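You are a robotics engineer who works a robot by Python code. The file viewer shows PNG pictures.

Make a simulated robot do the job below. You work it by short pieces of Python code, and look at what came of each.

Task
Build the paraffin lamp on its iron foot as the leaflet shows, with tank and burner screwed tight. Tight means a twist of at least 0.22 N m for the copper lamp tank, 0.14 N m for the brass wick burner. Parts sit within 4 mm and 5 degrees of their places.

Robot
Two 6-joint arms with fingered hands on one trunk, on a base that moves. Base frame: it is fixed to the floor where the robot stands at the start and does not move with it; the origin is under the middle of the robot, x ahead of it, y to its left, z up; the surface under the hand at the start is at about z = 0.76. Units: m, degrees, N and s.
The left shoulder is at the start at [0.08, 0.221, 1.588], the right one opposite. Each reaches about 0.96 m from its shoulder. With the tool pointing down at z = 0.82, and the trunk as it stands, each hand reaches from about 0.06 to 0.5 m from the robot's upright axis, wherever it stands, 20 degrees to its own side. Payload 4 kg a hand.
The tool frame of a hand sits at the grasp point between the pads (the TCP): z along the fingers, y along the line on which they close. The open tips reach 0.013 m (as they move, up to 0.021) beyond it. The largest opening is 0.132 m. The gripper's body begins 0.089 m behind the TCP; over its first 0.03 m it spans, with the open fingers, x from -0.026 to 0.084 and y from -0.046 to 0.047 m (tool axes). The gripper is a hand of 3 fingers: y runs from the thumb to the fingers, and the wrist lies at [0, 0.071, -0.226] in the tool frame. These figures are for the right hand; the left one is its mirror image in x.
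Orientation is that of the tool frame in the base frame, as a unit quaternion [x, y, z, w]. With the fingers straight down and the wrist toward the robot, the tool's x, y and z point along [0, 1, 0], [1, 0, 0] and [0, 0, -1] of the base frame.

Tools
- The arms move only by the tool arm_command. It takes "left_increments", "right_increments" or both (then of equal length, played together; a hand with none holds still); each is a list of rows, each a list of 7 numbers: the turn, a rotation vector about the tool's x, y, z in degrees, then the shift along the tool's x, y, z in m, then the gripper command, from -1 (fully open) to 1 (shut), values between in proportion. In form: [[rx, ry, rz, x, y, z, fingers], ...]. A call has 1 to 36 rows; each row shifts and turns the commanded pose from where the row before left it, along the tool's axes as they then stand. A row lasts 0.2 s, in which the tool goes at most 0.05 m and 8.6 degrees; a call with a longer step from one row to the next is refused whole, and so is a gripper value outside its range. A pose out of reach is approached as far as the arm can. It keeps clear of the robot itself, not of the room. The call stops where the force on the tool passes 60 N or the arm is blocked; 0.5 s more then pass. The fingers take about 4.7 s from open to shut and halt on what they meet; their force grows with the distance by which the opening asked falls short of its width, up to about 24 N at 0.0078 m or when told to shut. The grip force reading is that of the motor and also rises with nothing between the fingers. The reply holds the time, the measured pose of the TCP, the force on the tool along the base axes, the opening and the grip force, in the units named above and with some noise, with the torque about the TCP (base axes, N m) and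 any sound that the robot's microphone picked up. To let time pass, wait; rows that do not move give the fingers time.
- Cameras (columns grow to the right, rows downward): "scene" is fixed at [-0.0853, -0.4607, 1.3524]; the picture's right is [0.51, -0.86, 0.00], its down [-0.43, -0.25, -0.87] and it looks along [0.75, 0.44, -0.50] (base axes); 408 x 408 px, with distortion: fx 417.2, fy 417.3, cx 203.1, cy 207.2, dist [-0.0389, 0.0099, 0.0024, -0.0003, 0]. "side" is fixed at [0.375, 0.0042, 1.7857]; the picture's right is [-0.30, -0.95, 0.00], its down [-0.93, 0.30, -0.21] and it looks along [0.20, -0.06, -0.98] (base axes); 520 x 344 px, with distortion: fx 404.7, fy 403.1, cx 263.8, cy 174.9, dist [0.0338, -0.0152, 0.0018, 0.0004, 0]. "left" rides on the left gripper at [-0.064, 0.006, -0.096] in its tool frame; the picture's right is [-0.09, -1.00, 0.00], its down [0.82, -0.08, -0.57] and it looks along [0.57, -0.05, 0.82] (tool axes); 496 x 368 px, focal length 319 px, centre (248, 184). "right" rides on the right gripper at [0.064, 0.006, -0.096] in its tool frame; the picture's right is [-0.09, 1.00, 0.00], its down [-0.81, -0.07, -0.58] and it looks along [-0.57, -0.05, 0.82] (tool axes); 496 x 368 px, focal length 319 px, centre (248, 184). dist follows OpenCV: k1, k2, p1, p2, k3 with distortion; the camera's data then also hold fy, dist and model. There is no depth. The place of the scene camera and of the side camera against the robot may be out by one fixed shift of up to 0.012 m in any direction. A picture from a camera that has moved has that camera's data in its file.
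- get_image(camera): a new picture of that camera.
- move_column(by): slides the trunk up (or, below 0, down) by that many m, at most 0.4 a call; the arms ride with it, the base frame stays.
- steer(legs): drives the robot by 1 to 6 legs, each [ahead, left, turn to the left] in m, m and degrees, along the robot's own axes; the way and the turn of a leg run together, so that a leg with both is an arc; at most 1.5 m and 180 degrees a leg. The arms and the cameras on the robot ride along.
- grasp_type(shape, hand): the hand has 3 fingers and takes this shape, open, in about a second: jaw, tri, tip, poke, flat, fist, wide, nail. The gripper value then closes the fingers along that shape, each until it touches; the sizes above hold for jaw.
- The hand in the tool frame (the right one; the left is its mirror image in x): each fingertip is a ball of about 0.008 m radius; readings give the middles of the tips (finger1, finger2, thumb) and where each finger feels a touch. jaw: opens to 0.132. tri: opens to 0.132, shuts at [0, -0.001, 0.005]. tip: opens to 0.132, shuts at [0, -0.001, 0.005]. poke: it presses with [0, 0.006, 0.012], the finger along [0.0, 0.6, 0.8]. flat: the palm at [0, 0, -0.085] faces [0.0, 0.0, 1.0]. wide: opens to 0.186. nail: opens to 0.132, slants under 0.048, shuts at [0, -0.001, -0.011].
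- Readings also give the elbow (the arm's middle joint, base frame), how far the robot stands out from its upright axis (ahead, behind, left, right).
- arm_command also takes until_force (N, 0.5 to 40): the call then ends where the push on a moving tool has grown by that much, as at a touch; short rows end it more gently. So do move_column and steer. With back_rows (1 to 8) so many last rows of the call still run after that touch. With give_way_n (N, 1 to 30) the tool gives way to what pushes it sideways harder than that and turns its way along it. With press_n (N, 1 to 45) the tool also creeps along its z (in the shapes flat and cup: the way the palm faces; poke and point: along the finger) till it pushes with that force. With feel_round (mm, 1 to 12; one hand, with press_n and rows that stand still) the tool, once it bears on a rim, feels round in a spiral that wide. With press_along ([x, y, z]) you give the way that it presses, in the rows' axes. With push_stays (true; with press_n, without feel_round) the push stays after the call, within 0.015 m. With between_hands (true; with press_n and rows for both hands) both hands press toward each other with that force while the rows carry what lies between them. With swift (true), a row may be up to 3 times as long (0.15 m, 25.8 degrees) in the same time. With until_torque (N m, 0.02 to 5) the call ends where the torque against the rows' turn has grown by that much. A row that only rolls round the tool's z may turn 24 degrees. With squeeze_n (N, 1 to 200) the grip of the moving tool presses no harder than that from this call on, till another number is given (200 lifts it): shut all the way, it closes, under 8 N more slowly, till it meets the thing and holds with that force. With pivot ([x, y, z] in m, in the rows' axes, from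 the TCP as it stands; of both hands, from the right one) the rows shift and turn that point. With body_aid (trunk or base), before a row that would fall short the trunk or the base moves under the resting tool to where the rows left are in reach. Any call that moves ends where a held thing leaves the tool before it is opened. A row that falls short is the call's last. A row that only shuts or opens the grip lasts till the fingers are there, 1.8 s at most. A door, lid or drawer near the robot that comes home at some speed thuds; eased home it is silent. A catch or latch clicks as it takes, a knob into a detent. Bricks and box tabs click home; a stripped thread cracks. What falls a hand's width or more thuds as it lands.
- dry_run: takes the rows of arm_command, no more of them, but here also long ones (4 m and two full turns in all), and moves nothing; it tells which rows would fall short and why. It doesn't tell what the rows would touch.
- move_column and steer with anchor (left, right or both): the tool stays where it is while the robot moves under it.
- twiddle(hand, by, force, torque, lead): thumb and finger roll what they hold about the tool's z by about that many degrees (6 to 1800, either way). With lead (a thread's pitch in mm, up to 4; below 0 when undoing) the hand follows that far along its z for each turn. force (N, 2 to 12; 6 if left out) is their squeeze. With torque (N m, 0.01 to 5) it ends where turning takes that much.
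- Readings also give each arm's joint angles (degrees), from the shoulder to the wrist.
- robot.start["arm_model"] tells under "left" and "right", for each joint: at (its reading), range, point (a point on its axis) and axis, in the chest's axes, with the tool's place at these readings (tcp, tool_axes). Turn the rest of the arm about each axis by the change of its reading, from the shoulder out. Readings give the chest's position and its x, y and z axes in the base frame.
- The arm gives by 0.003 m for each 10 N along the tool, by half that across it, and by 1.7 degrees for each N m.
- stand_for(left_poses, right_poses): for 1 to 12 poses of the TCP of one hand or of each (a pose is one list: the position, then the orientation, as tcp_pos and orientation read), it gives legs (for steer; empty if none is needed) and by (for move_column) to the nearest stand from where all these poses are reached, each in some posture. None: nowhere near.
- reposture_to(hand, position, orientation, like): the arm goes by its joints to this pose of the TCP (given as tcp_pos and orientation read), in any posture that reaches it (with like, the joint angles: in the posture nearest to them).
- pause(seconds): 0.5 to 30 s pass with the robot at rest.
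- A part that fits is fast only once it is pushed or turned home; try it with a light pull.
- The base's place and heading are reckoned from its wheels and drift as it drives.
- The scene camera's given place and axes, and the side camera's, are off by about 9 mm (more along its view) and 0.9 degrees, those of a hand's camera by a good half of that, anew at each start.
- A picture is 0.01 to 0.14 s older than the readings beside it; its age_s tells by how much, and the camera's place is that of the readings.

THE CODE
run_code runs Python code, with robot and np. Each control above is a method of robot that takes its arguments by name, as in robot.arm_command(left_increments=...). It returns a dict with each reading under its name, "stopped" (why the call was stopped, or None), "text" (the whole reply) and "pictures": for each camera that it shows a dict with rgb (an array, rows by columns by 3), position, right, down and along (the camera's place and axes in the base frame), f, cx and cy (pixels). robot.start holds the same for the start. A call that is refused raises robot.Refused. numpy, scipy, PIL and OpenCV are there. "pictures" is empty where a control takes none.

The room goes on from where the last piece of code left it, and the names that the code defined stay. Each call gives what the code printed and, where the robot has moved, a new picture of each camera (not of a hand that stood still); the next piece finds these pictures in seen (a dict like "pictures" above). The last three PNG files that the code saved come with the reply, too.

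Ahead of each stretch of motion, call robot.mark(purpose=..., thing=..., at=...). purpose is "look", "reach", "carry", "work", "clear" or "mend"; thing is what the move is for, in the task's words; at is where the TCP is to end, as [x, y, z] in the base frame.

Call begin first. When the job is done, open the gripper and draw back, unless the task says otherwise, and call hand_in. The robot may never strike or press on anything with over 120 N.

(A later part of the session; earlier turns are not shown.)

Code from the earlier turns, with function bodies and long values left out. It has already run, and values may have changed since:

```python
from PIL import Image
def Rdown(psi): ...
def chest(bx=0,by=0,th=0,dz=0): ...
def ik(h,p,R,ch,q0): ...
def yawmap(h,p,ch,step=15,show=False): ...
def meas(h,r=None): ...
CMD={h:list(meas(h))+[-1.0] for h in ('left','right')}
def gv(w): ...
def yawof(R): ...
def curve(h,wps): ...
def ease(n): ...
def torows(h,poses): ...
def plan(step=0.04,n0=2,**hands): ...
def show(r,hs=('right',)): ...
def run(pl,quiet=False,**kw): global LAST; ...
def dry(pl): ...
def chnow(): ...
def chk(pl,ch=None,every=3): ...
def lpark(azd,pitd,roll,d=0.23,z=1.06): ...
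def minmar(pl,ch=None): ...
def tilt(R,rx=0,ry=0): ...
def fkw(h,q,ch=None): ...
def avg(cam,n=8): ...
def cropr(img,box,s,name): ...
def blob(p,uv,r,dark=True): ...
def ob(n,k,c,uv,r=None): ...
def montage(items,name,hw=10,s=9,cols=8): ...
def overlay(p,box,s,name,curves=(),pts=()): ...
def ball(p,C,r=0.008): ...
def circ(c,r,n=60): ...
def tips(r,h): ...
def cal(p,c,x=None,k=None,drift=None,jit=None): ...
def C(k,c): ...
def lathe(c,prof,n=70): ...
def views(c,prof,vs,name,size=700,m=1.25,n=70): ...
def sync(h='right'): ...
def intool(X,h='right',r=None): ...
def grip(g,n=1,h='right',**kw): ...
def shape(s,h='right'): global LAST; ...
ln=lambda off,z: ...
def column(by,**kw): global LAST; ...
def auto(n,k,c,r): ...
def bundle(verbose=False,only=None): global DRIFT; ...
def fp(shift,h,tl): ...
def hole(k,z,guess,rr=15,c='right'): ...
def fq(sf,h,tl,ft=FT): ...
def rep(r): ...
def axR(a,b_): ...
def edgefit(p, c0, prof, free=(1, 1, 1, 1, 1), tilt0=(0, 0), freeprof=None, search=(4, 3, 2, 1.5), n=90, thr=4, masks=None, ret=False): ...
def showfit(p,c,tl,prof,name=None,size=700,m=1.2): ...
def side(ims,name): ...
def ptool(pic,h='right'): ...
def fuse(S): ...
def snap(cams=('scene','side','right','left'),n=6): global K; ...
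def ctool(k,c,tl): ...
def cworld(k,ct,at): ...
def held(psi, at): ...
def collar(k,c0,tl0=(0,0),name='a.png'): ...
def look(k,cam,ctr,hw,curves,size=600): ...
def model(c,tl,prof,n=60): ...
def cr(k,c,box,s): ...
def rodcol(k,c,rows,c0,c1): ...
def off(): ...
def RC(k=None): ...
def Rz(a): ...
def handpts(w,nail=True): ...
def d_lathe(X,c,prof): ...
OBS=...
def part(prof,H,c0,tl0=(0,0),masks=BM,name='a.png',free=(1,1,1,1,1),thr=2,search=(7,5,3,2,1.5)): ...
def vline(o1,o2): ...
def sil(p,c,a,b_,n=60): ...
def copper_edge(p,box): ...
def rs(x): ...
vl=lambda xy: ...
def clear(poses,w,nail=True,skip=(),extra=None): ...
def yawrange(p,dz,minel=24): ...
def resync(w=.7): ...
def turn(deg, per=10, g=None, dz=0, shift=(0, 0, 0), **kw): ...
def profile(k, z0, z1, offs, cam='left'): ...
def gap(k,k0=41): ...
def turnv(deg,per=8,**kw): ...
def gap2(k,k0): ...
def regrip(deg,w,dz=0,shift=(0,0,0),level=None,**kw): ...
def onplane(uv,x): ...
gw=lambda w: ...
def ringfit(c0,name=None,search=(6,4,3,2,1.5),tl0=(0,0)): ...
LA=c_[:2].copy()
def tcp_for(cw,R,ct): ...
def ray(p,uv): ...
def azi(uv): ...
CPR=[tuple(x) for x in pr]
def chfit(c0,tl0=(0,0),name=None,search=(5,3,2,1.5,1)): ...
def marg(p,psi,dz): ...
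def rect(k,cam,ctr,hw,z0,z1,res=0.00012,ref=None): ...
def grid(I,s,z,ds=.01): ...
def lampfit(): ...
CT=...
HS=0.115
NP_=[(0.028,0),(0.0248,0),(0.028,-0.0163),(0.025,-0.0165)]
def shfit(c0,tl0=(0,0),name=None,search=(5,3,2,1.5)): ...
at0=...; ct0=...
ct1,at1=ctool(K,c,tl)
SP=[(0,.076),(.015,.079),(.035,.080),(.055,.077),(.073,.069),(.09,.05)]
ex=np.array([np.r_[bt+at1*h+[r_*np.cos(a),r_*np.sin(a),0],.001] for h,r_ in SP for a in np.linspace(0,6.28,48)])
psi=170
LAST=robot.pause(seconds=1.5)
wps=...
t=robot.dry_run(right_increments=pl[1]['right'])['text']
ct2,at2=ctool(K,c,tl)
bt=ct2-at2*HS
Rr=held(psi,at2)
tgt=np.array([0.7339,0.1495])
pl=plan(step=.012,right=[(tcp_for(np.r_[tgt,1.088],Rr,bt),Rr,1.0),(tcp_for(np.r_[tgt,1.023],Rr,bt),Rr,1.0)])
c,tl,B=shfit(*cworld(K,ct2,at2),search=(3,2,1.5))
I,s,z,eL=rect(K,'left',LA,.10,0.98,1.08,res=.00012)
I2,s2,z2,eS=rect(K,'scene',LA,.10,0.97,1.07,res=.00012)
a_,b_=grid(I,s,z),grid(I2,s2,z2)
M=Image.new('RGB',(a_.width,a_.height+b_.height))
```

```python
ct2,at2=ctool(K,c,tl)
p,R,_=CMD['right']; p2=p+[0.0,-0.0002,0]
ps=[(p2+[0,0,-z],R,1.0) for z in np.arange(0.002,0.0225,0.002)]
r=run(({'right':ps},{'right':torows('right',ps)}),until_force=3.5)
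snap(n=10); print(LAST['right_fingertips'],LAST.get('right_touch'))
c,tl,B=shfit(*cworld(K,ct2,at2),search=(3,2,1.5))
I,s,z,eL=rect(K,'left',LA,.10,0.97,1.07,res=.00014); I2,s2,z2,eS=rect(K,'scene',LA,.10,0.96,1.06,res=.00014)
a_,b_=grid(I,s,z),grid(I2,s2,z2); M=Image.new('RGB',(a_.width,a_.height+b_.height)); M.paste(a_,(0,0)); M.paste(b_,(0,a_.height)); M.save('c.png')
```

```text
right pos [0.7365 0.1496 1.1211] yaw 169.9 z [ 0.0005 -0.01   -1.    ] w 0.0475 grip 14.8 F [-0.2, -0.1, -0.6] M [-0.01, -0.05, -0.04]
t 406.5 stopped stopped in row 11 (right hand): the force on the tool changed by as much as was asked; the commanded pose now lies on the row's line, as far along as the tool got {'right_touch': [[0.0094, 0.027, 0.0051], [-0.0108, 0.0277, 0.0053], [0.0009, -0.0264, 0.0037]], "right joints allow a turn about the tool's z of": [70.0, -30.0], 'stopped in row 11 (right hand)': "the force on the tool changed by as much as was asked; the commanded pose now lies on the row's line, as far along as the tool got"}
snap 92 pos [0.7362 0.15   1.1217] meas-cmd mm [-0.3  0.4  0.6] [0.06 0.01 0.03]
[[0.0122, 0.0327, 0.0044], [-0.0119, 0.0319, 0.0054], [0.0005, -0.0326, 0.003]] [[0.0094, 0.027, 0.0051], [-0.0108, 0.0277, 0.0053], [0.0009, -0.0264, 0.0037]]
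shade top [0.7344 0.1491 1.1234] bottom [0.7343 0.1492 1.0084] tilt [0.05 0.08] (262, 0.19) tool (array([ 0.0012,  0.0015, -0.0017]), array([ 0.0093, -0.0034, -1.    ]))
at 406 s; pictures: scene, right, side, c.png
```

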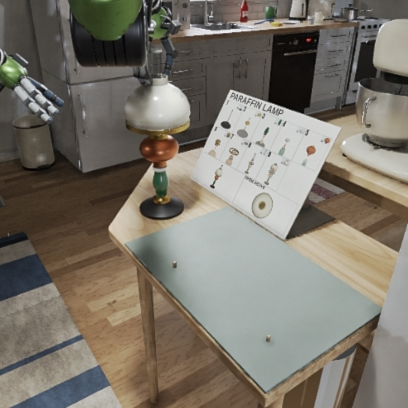

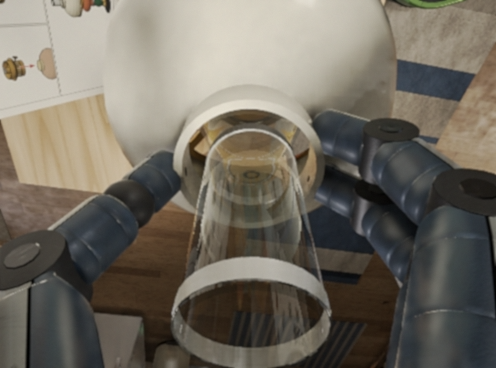

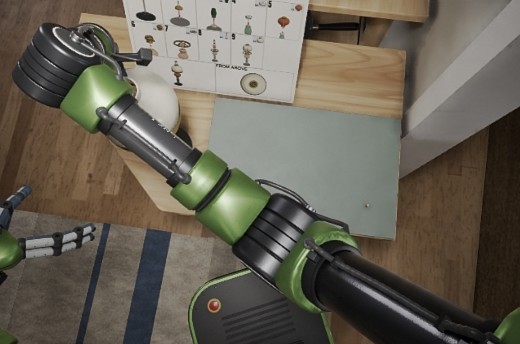

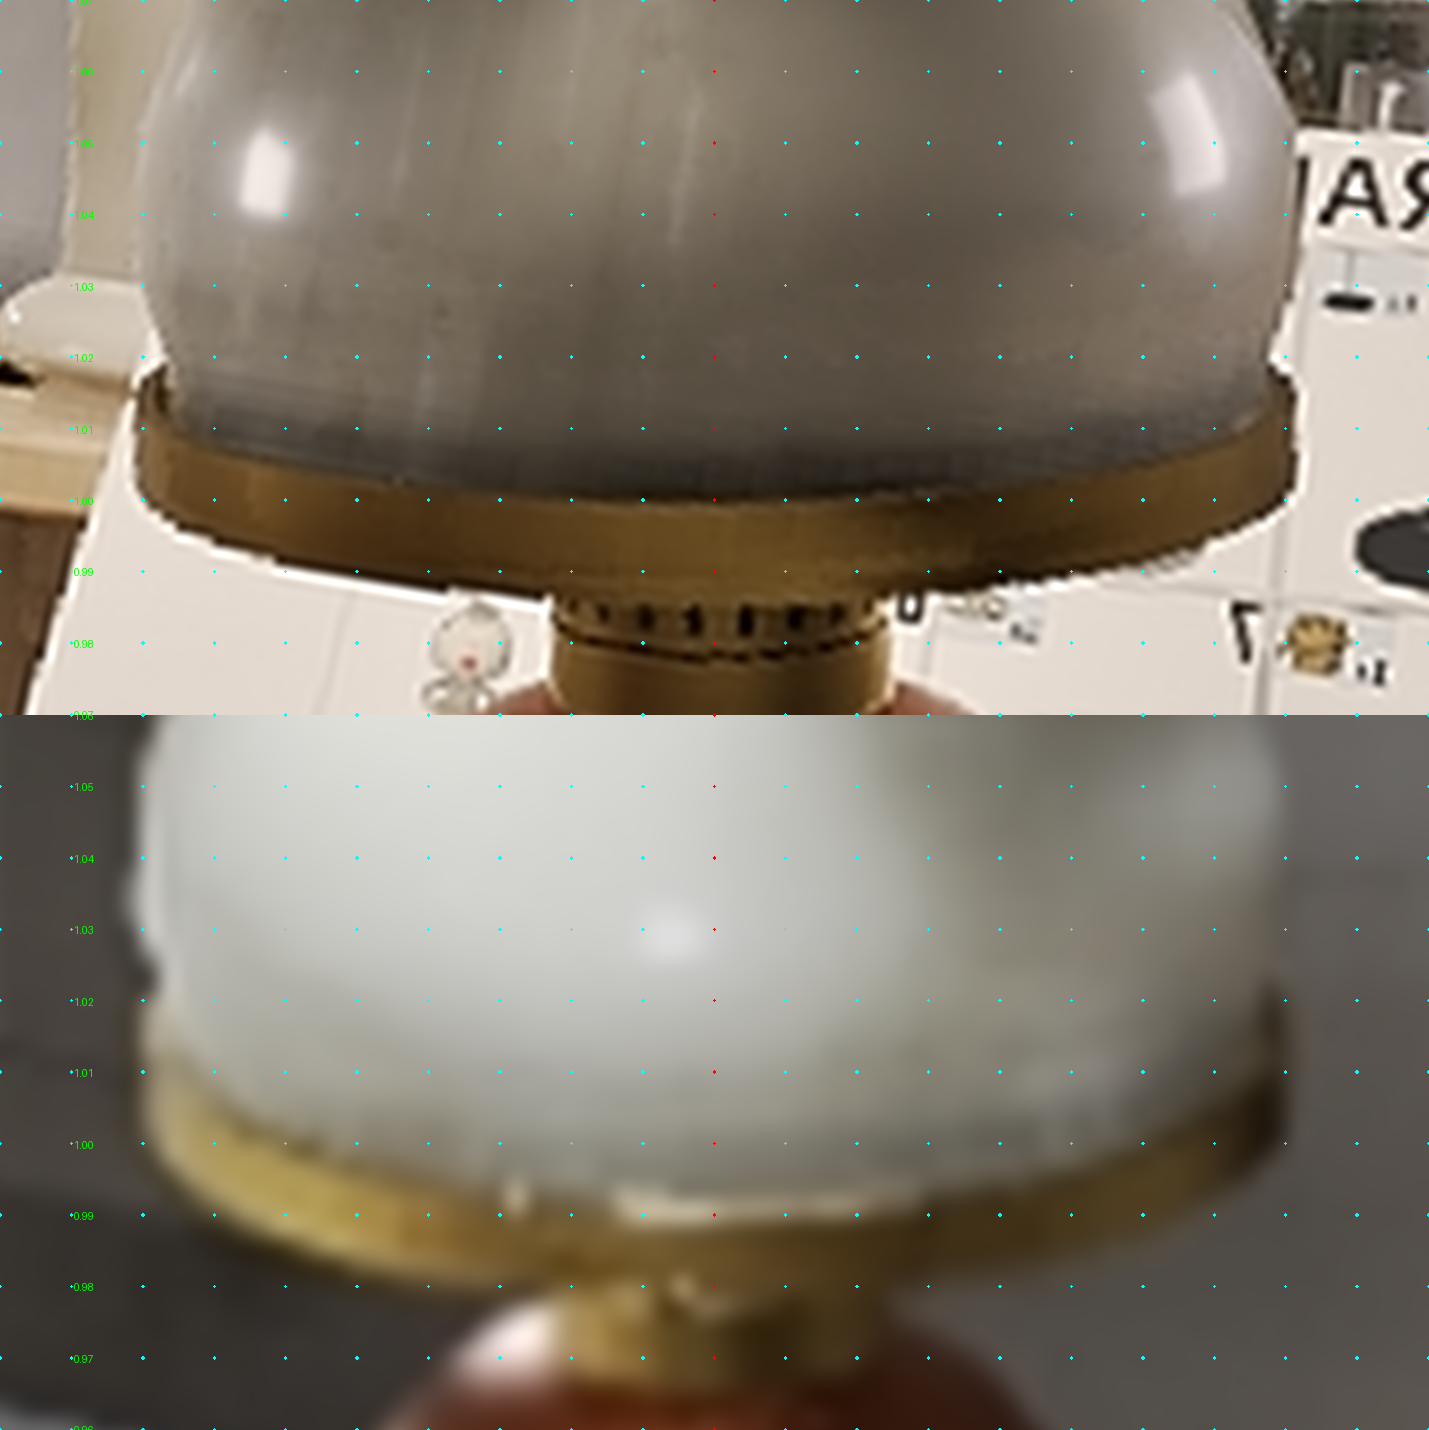

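```python
OBS['shade']=(LA.copy(),[(0.076,1.008),(0.080,1.04),(0.078,1.06),(0.069,1.082),(0.05,1.099),(0.028,1.107),(0.028,1.1235)])
end=(0.60,-0.10,1.14)
robot.mark(purpose='clear',thing='white lamp shade',at=list(end))
r=grip(gw(.078),1); sync()
snap(); c,tl,B=shfit(c,tl,search=(4,3,2,1.5)); print(LAST.get('right_touch'))
p0,R0,_=CMD['right']
pl=plan(step=.03,right=[(p0+[0,0,.05],Rdown(169),gw(.088)),(p0+[0,0,.085]+R0[:,0]*0.05,Rdown(167),gw(.10)),((0.68,-0.01,1.19),160,gw(.115)),(end,152,gw(.125))])
print(minmar(pl),clear(pl[0]['right'][1:],.078,nail=False))
t=robot.dry_run(right_increments=pl[1]['right'])['text']; print(t)
if t.startswith('every') and not LAST.get('right_touch'):
    r=run(pl); snap(n=10)
    I,s,z,eL=rect(K,'left',LA,.11,0.72,1.21,res=.0004); I2,s2,z2,eS=rect(K,'scene',LA,.11,0.72,1.21,res=.0004)
    side([grid(I,s,z,.02),grid(I2,s2,z2,.02),look(K,'side',np.r_[LA,1.08],.16,[],700)],'a.png')
```

```text
right pos [0.7353 0.1486 1.1211] yaw 169.9 z [ 0.0005 -0.01   -1.    ] w 0.0768 grip 0.1 F [-0.9, 0.0, 0.8] M [-0.01, -0.01, 0.03]
t 407.8 stopped None {'left_mean force': [0.04, -0.19, -0.07], 'right_mean force': [0.17, 0.24, -0.23], "right joints allow a turn about the tool's z of": [70.0, -30.0]}
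snap 93 pos [0.7359 0.1487 1.1207] meas-cmd mm [ 0.6  0.1 -0.4] [0.04 0.01 0.04]
shade top [0.7341 0.1486 1.1224] bottom [0.7343 0.1488 1.0074] tilt [ 0.07 -0.13] (270, 0.11) tool (array([ 0.0004,  0.0018, -0.0018]), array([ 0.0107,  0.    , -0.9999]))
None
[('right', 16, np.float64(18.7), np.float64(0.0001), array([ -14.,   -3.,    0.,  127.,  -26.,  -92., -146.]))] {'shade': 15, 'chim': 18, 'lamp': 110, 'ring': 114, 'leaflet': 281, 'wall': 268}
every row is in reach
right fingertips at the last pose, as now bent (base frame): [[0.555, -0.089, 1.136], [0.565, -0.067, 1.136], [0.644, -0.122, 1.137]]
right pos [ 0.601  -0.0998  1.1416] yaw 152.3 z [ 0.0017  0.001  -1.    ] w 0.1244 grip 0.0 F [0.0, -0.6, 0.4] M [0.01, 0.02, 0.03]
t 411.6 stopped None {"right joints allow a turn about the tool's z of": [40.0, -20.0]}
snap 94 pos [ 0.6013 -0.1002  1.1414] meas-cmd mm [ 1.3 -0.2  1.4] [ 0.11 -0.13  0.26]
at 412 s; pictures: scene, right, side, a.png
```

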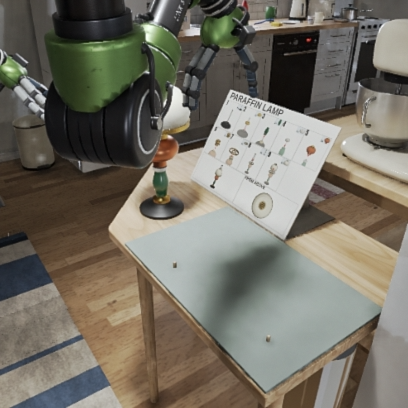

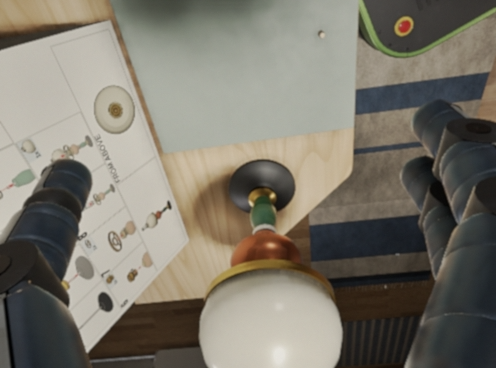

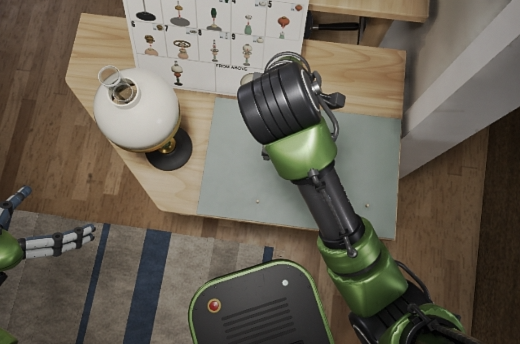

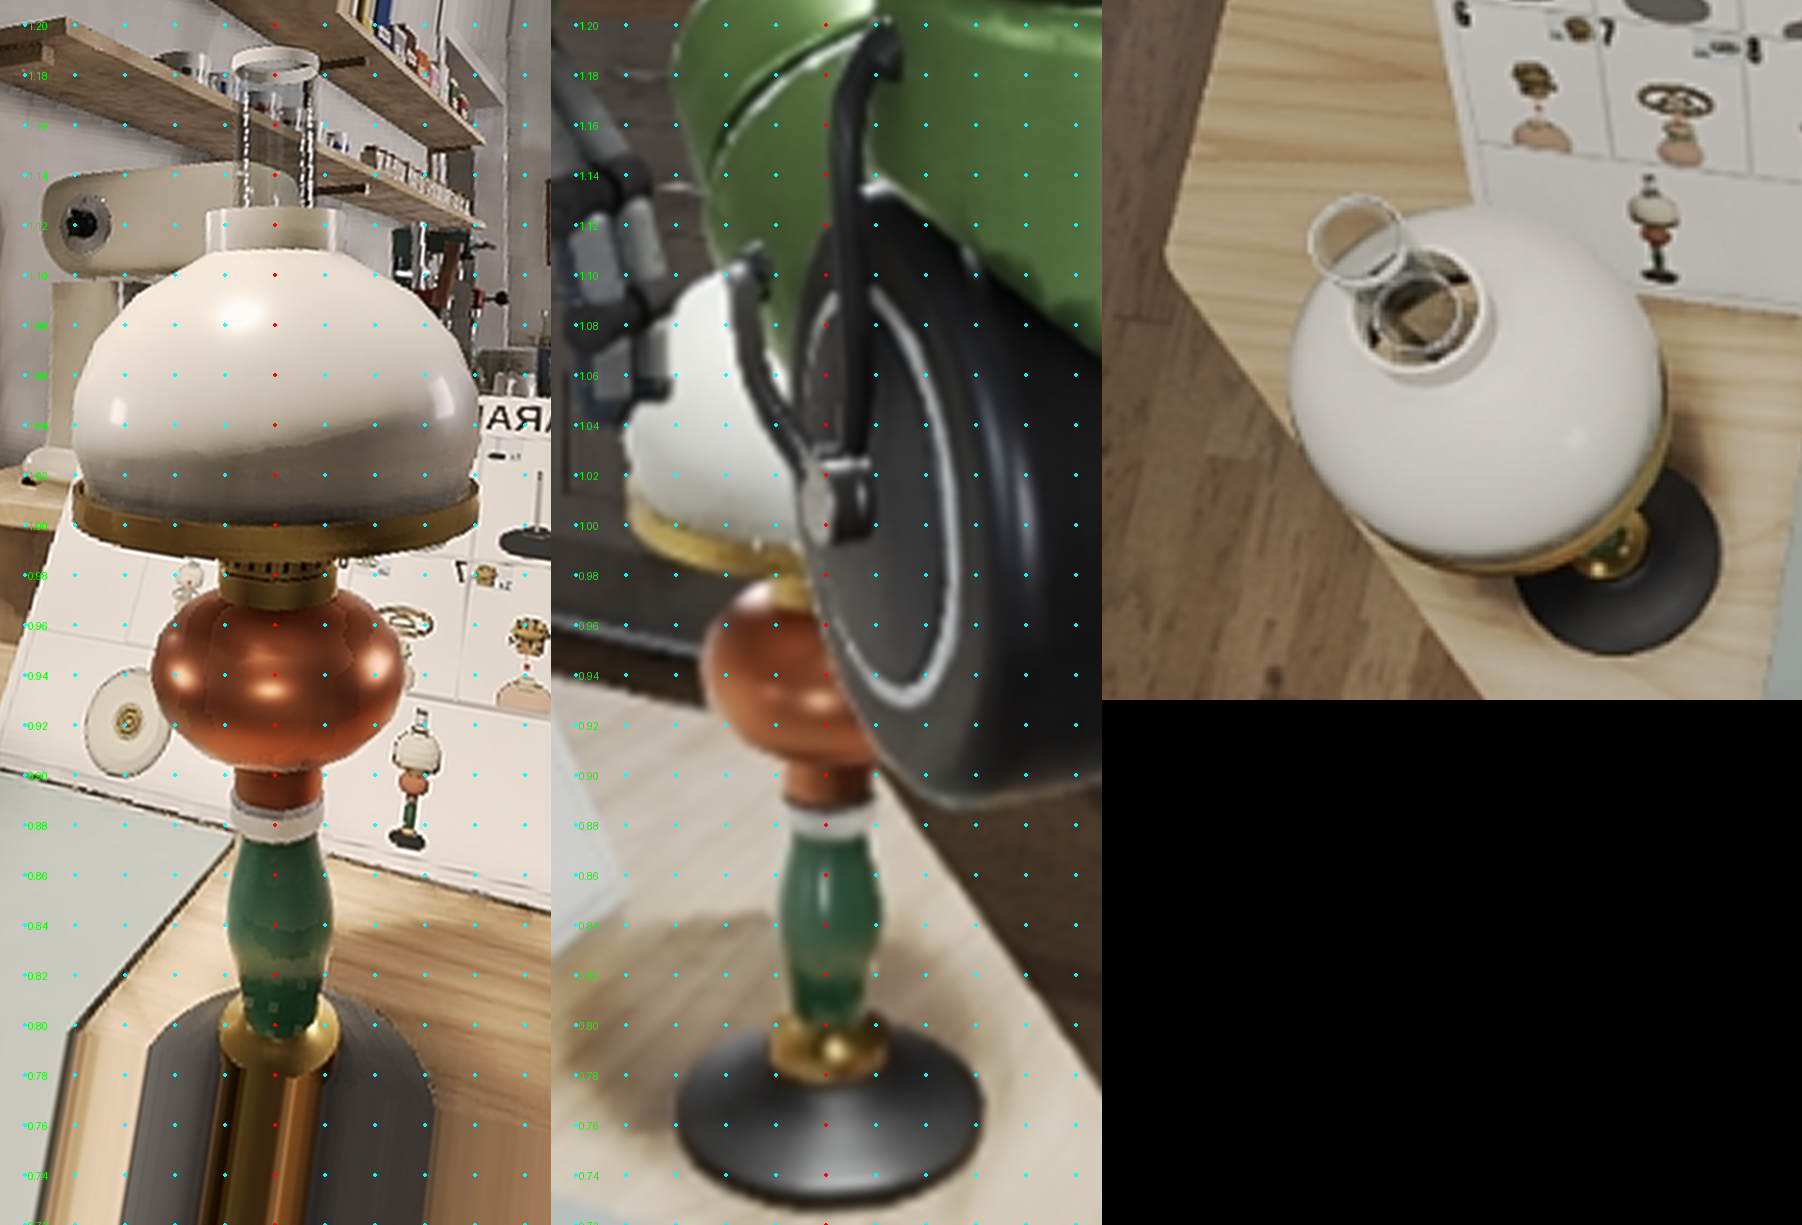

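Request:
hand_in()

```text
Handed in.
```

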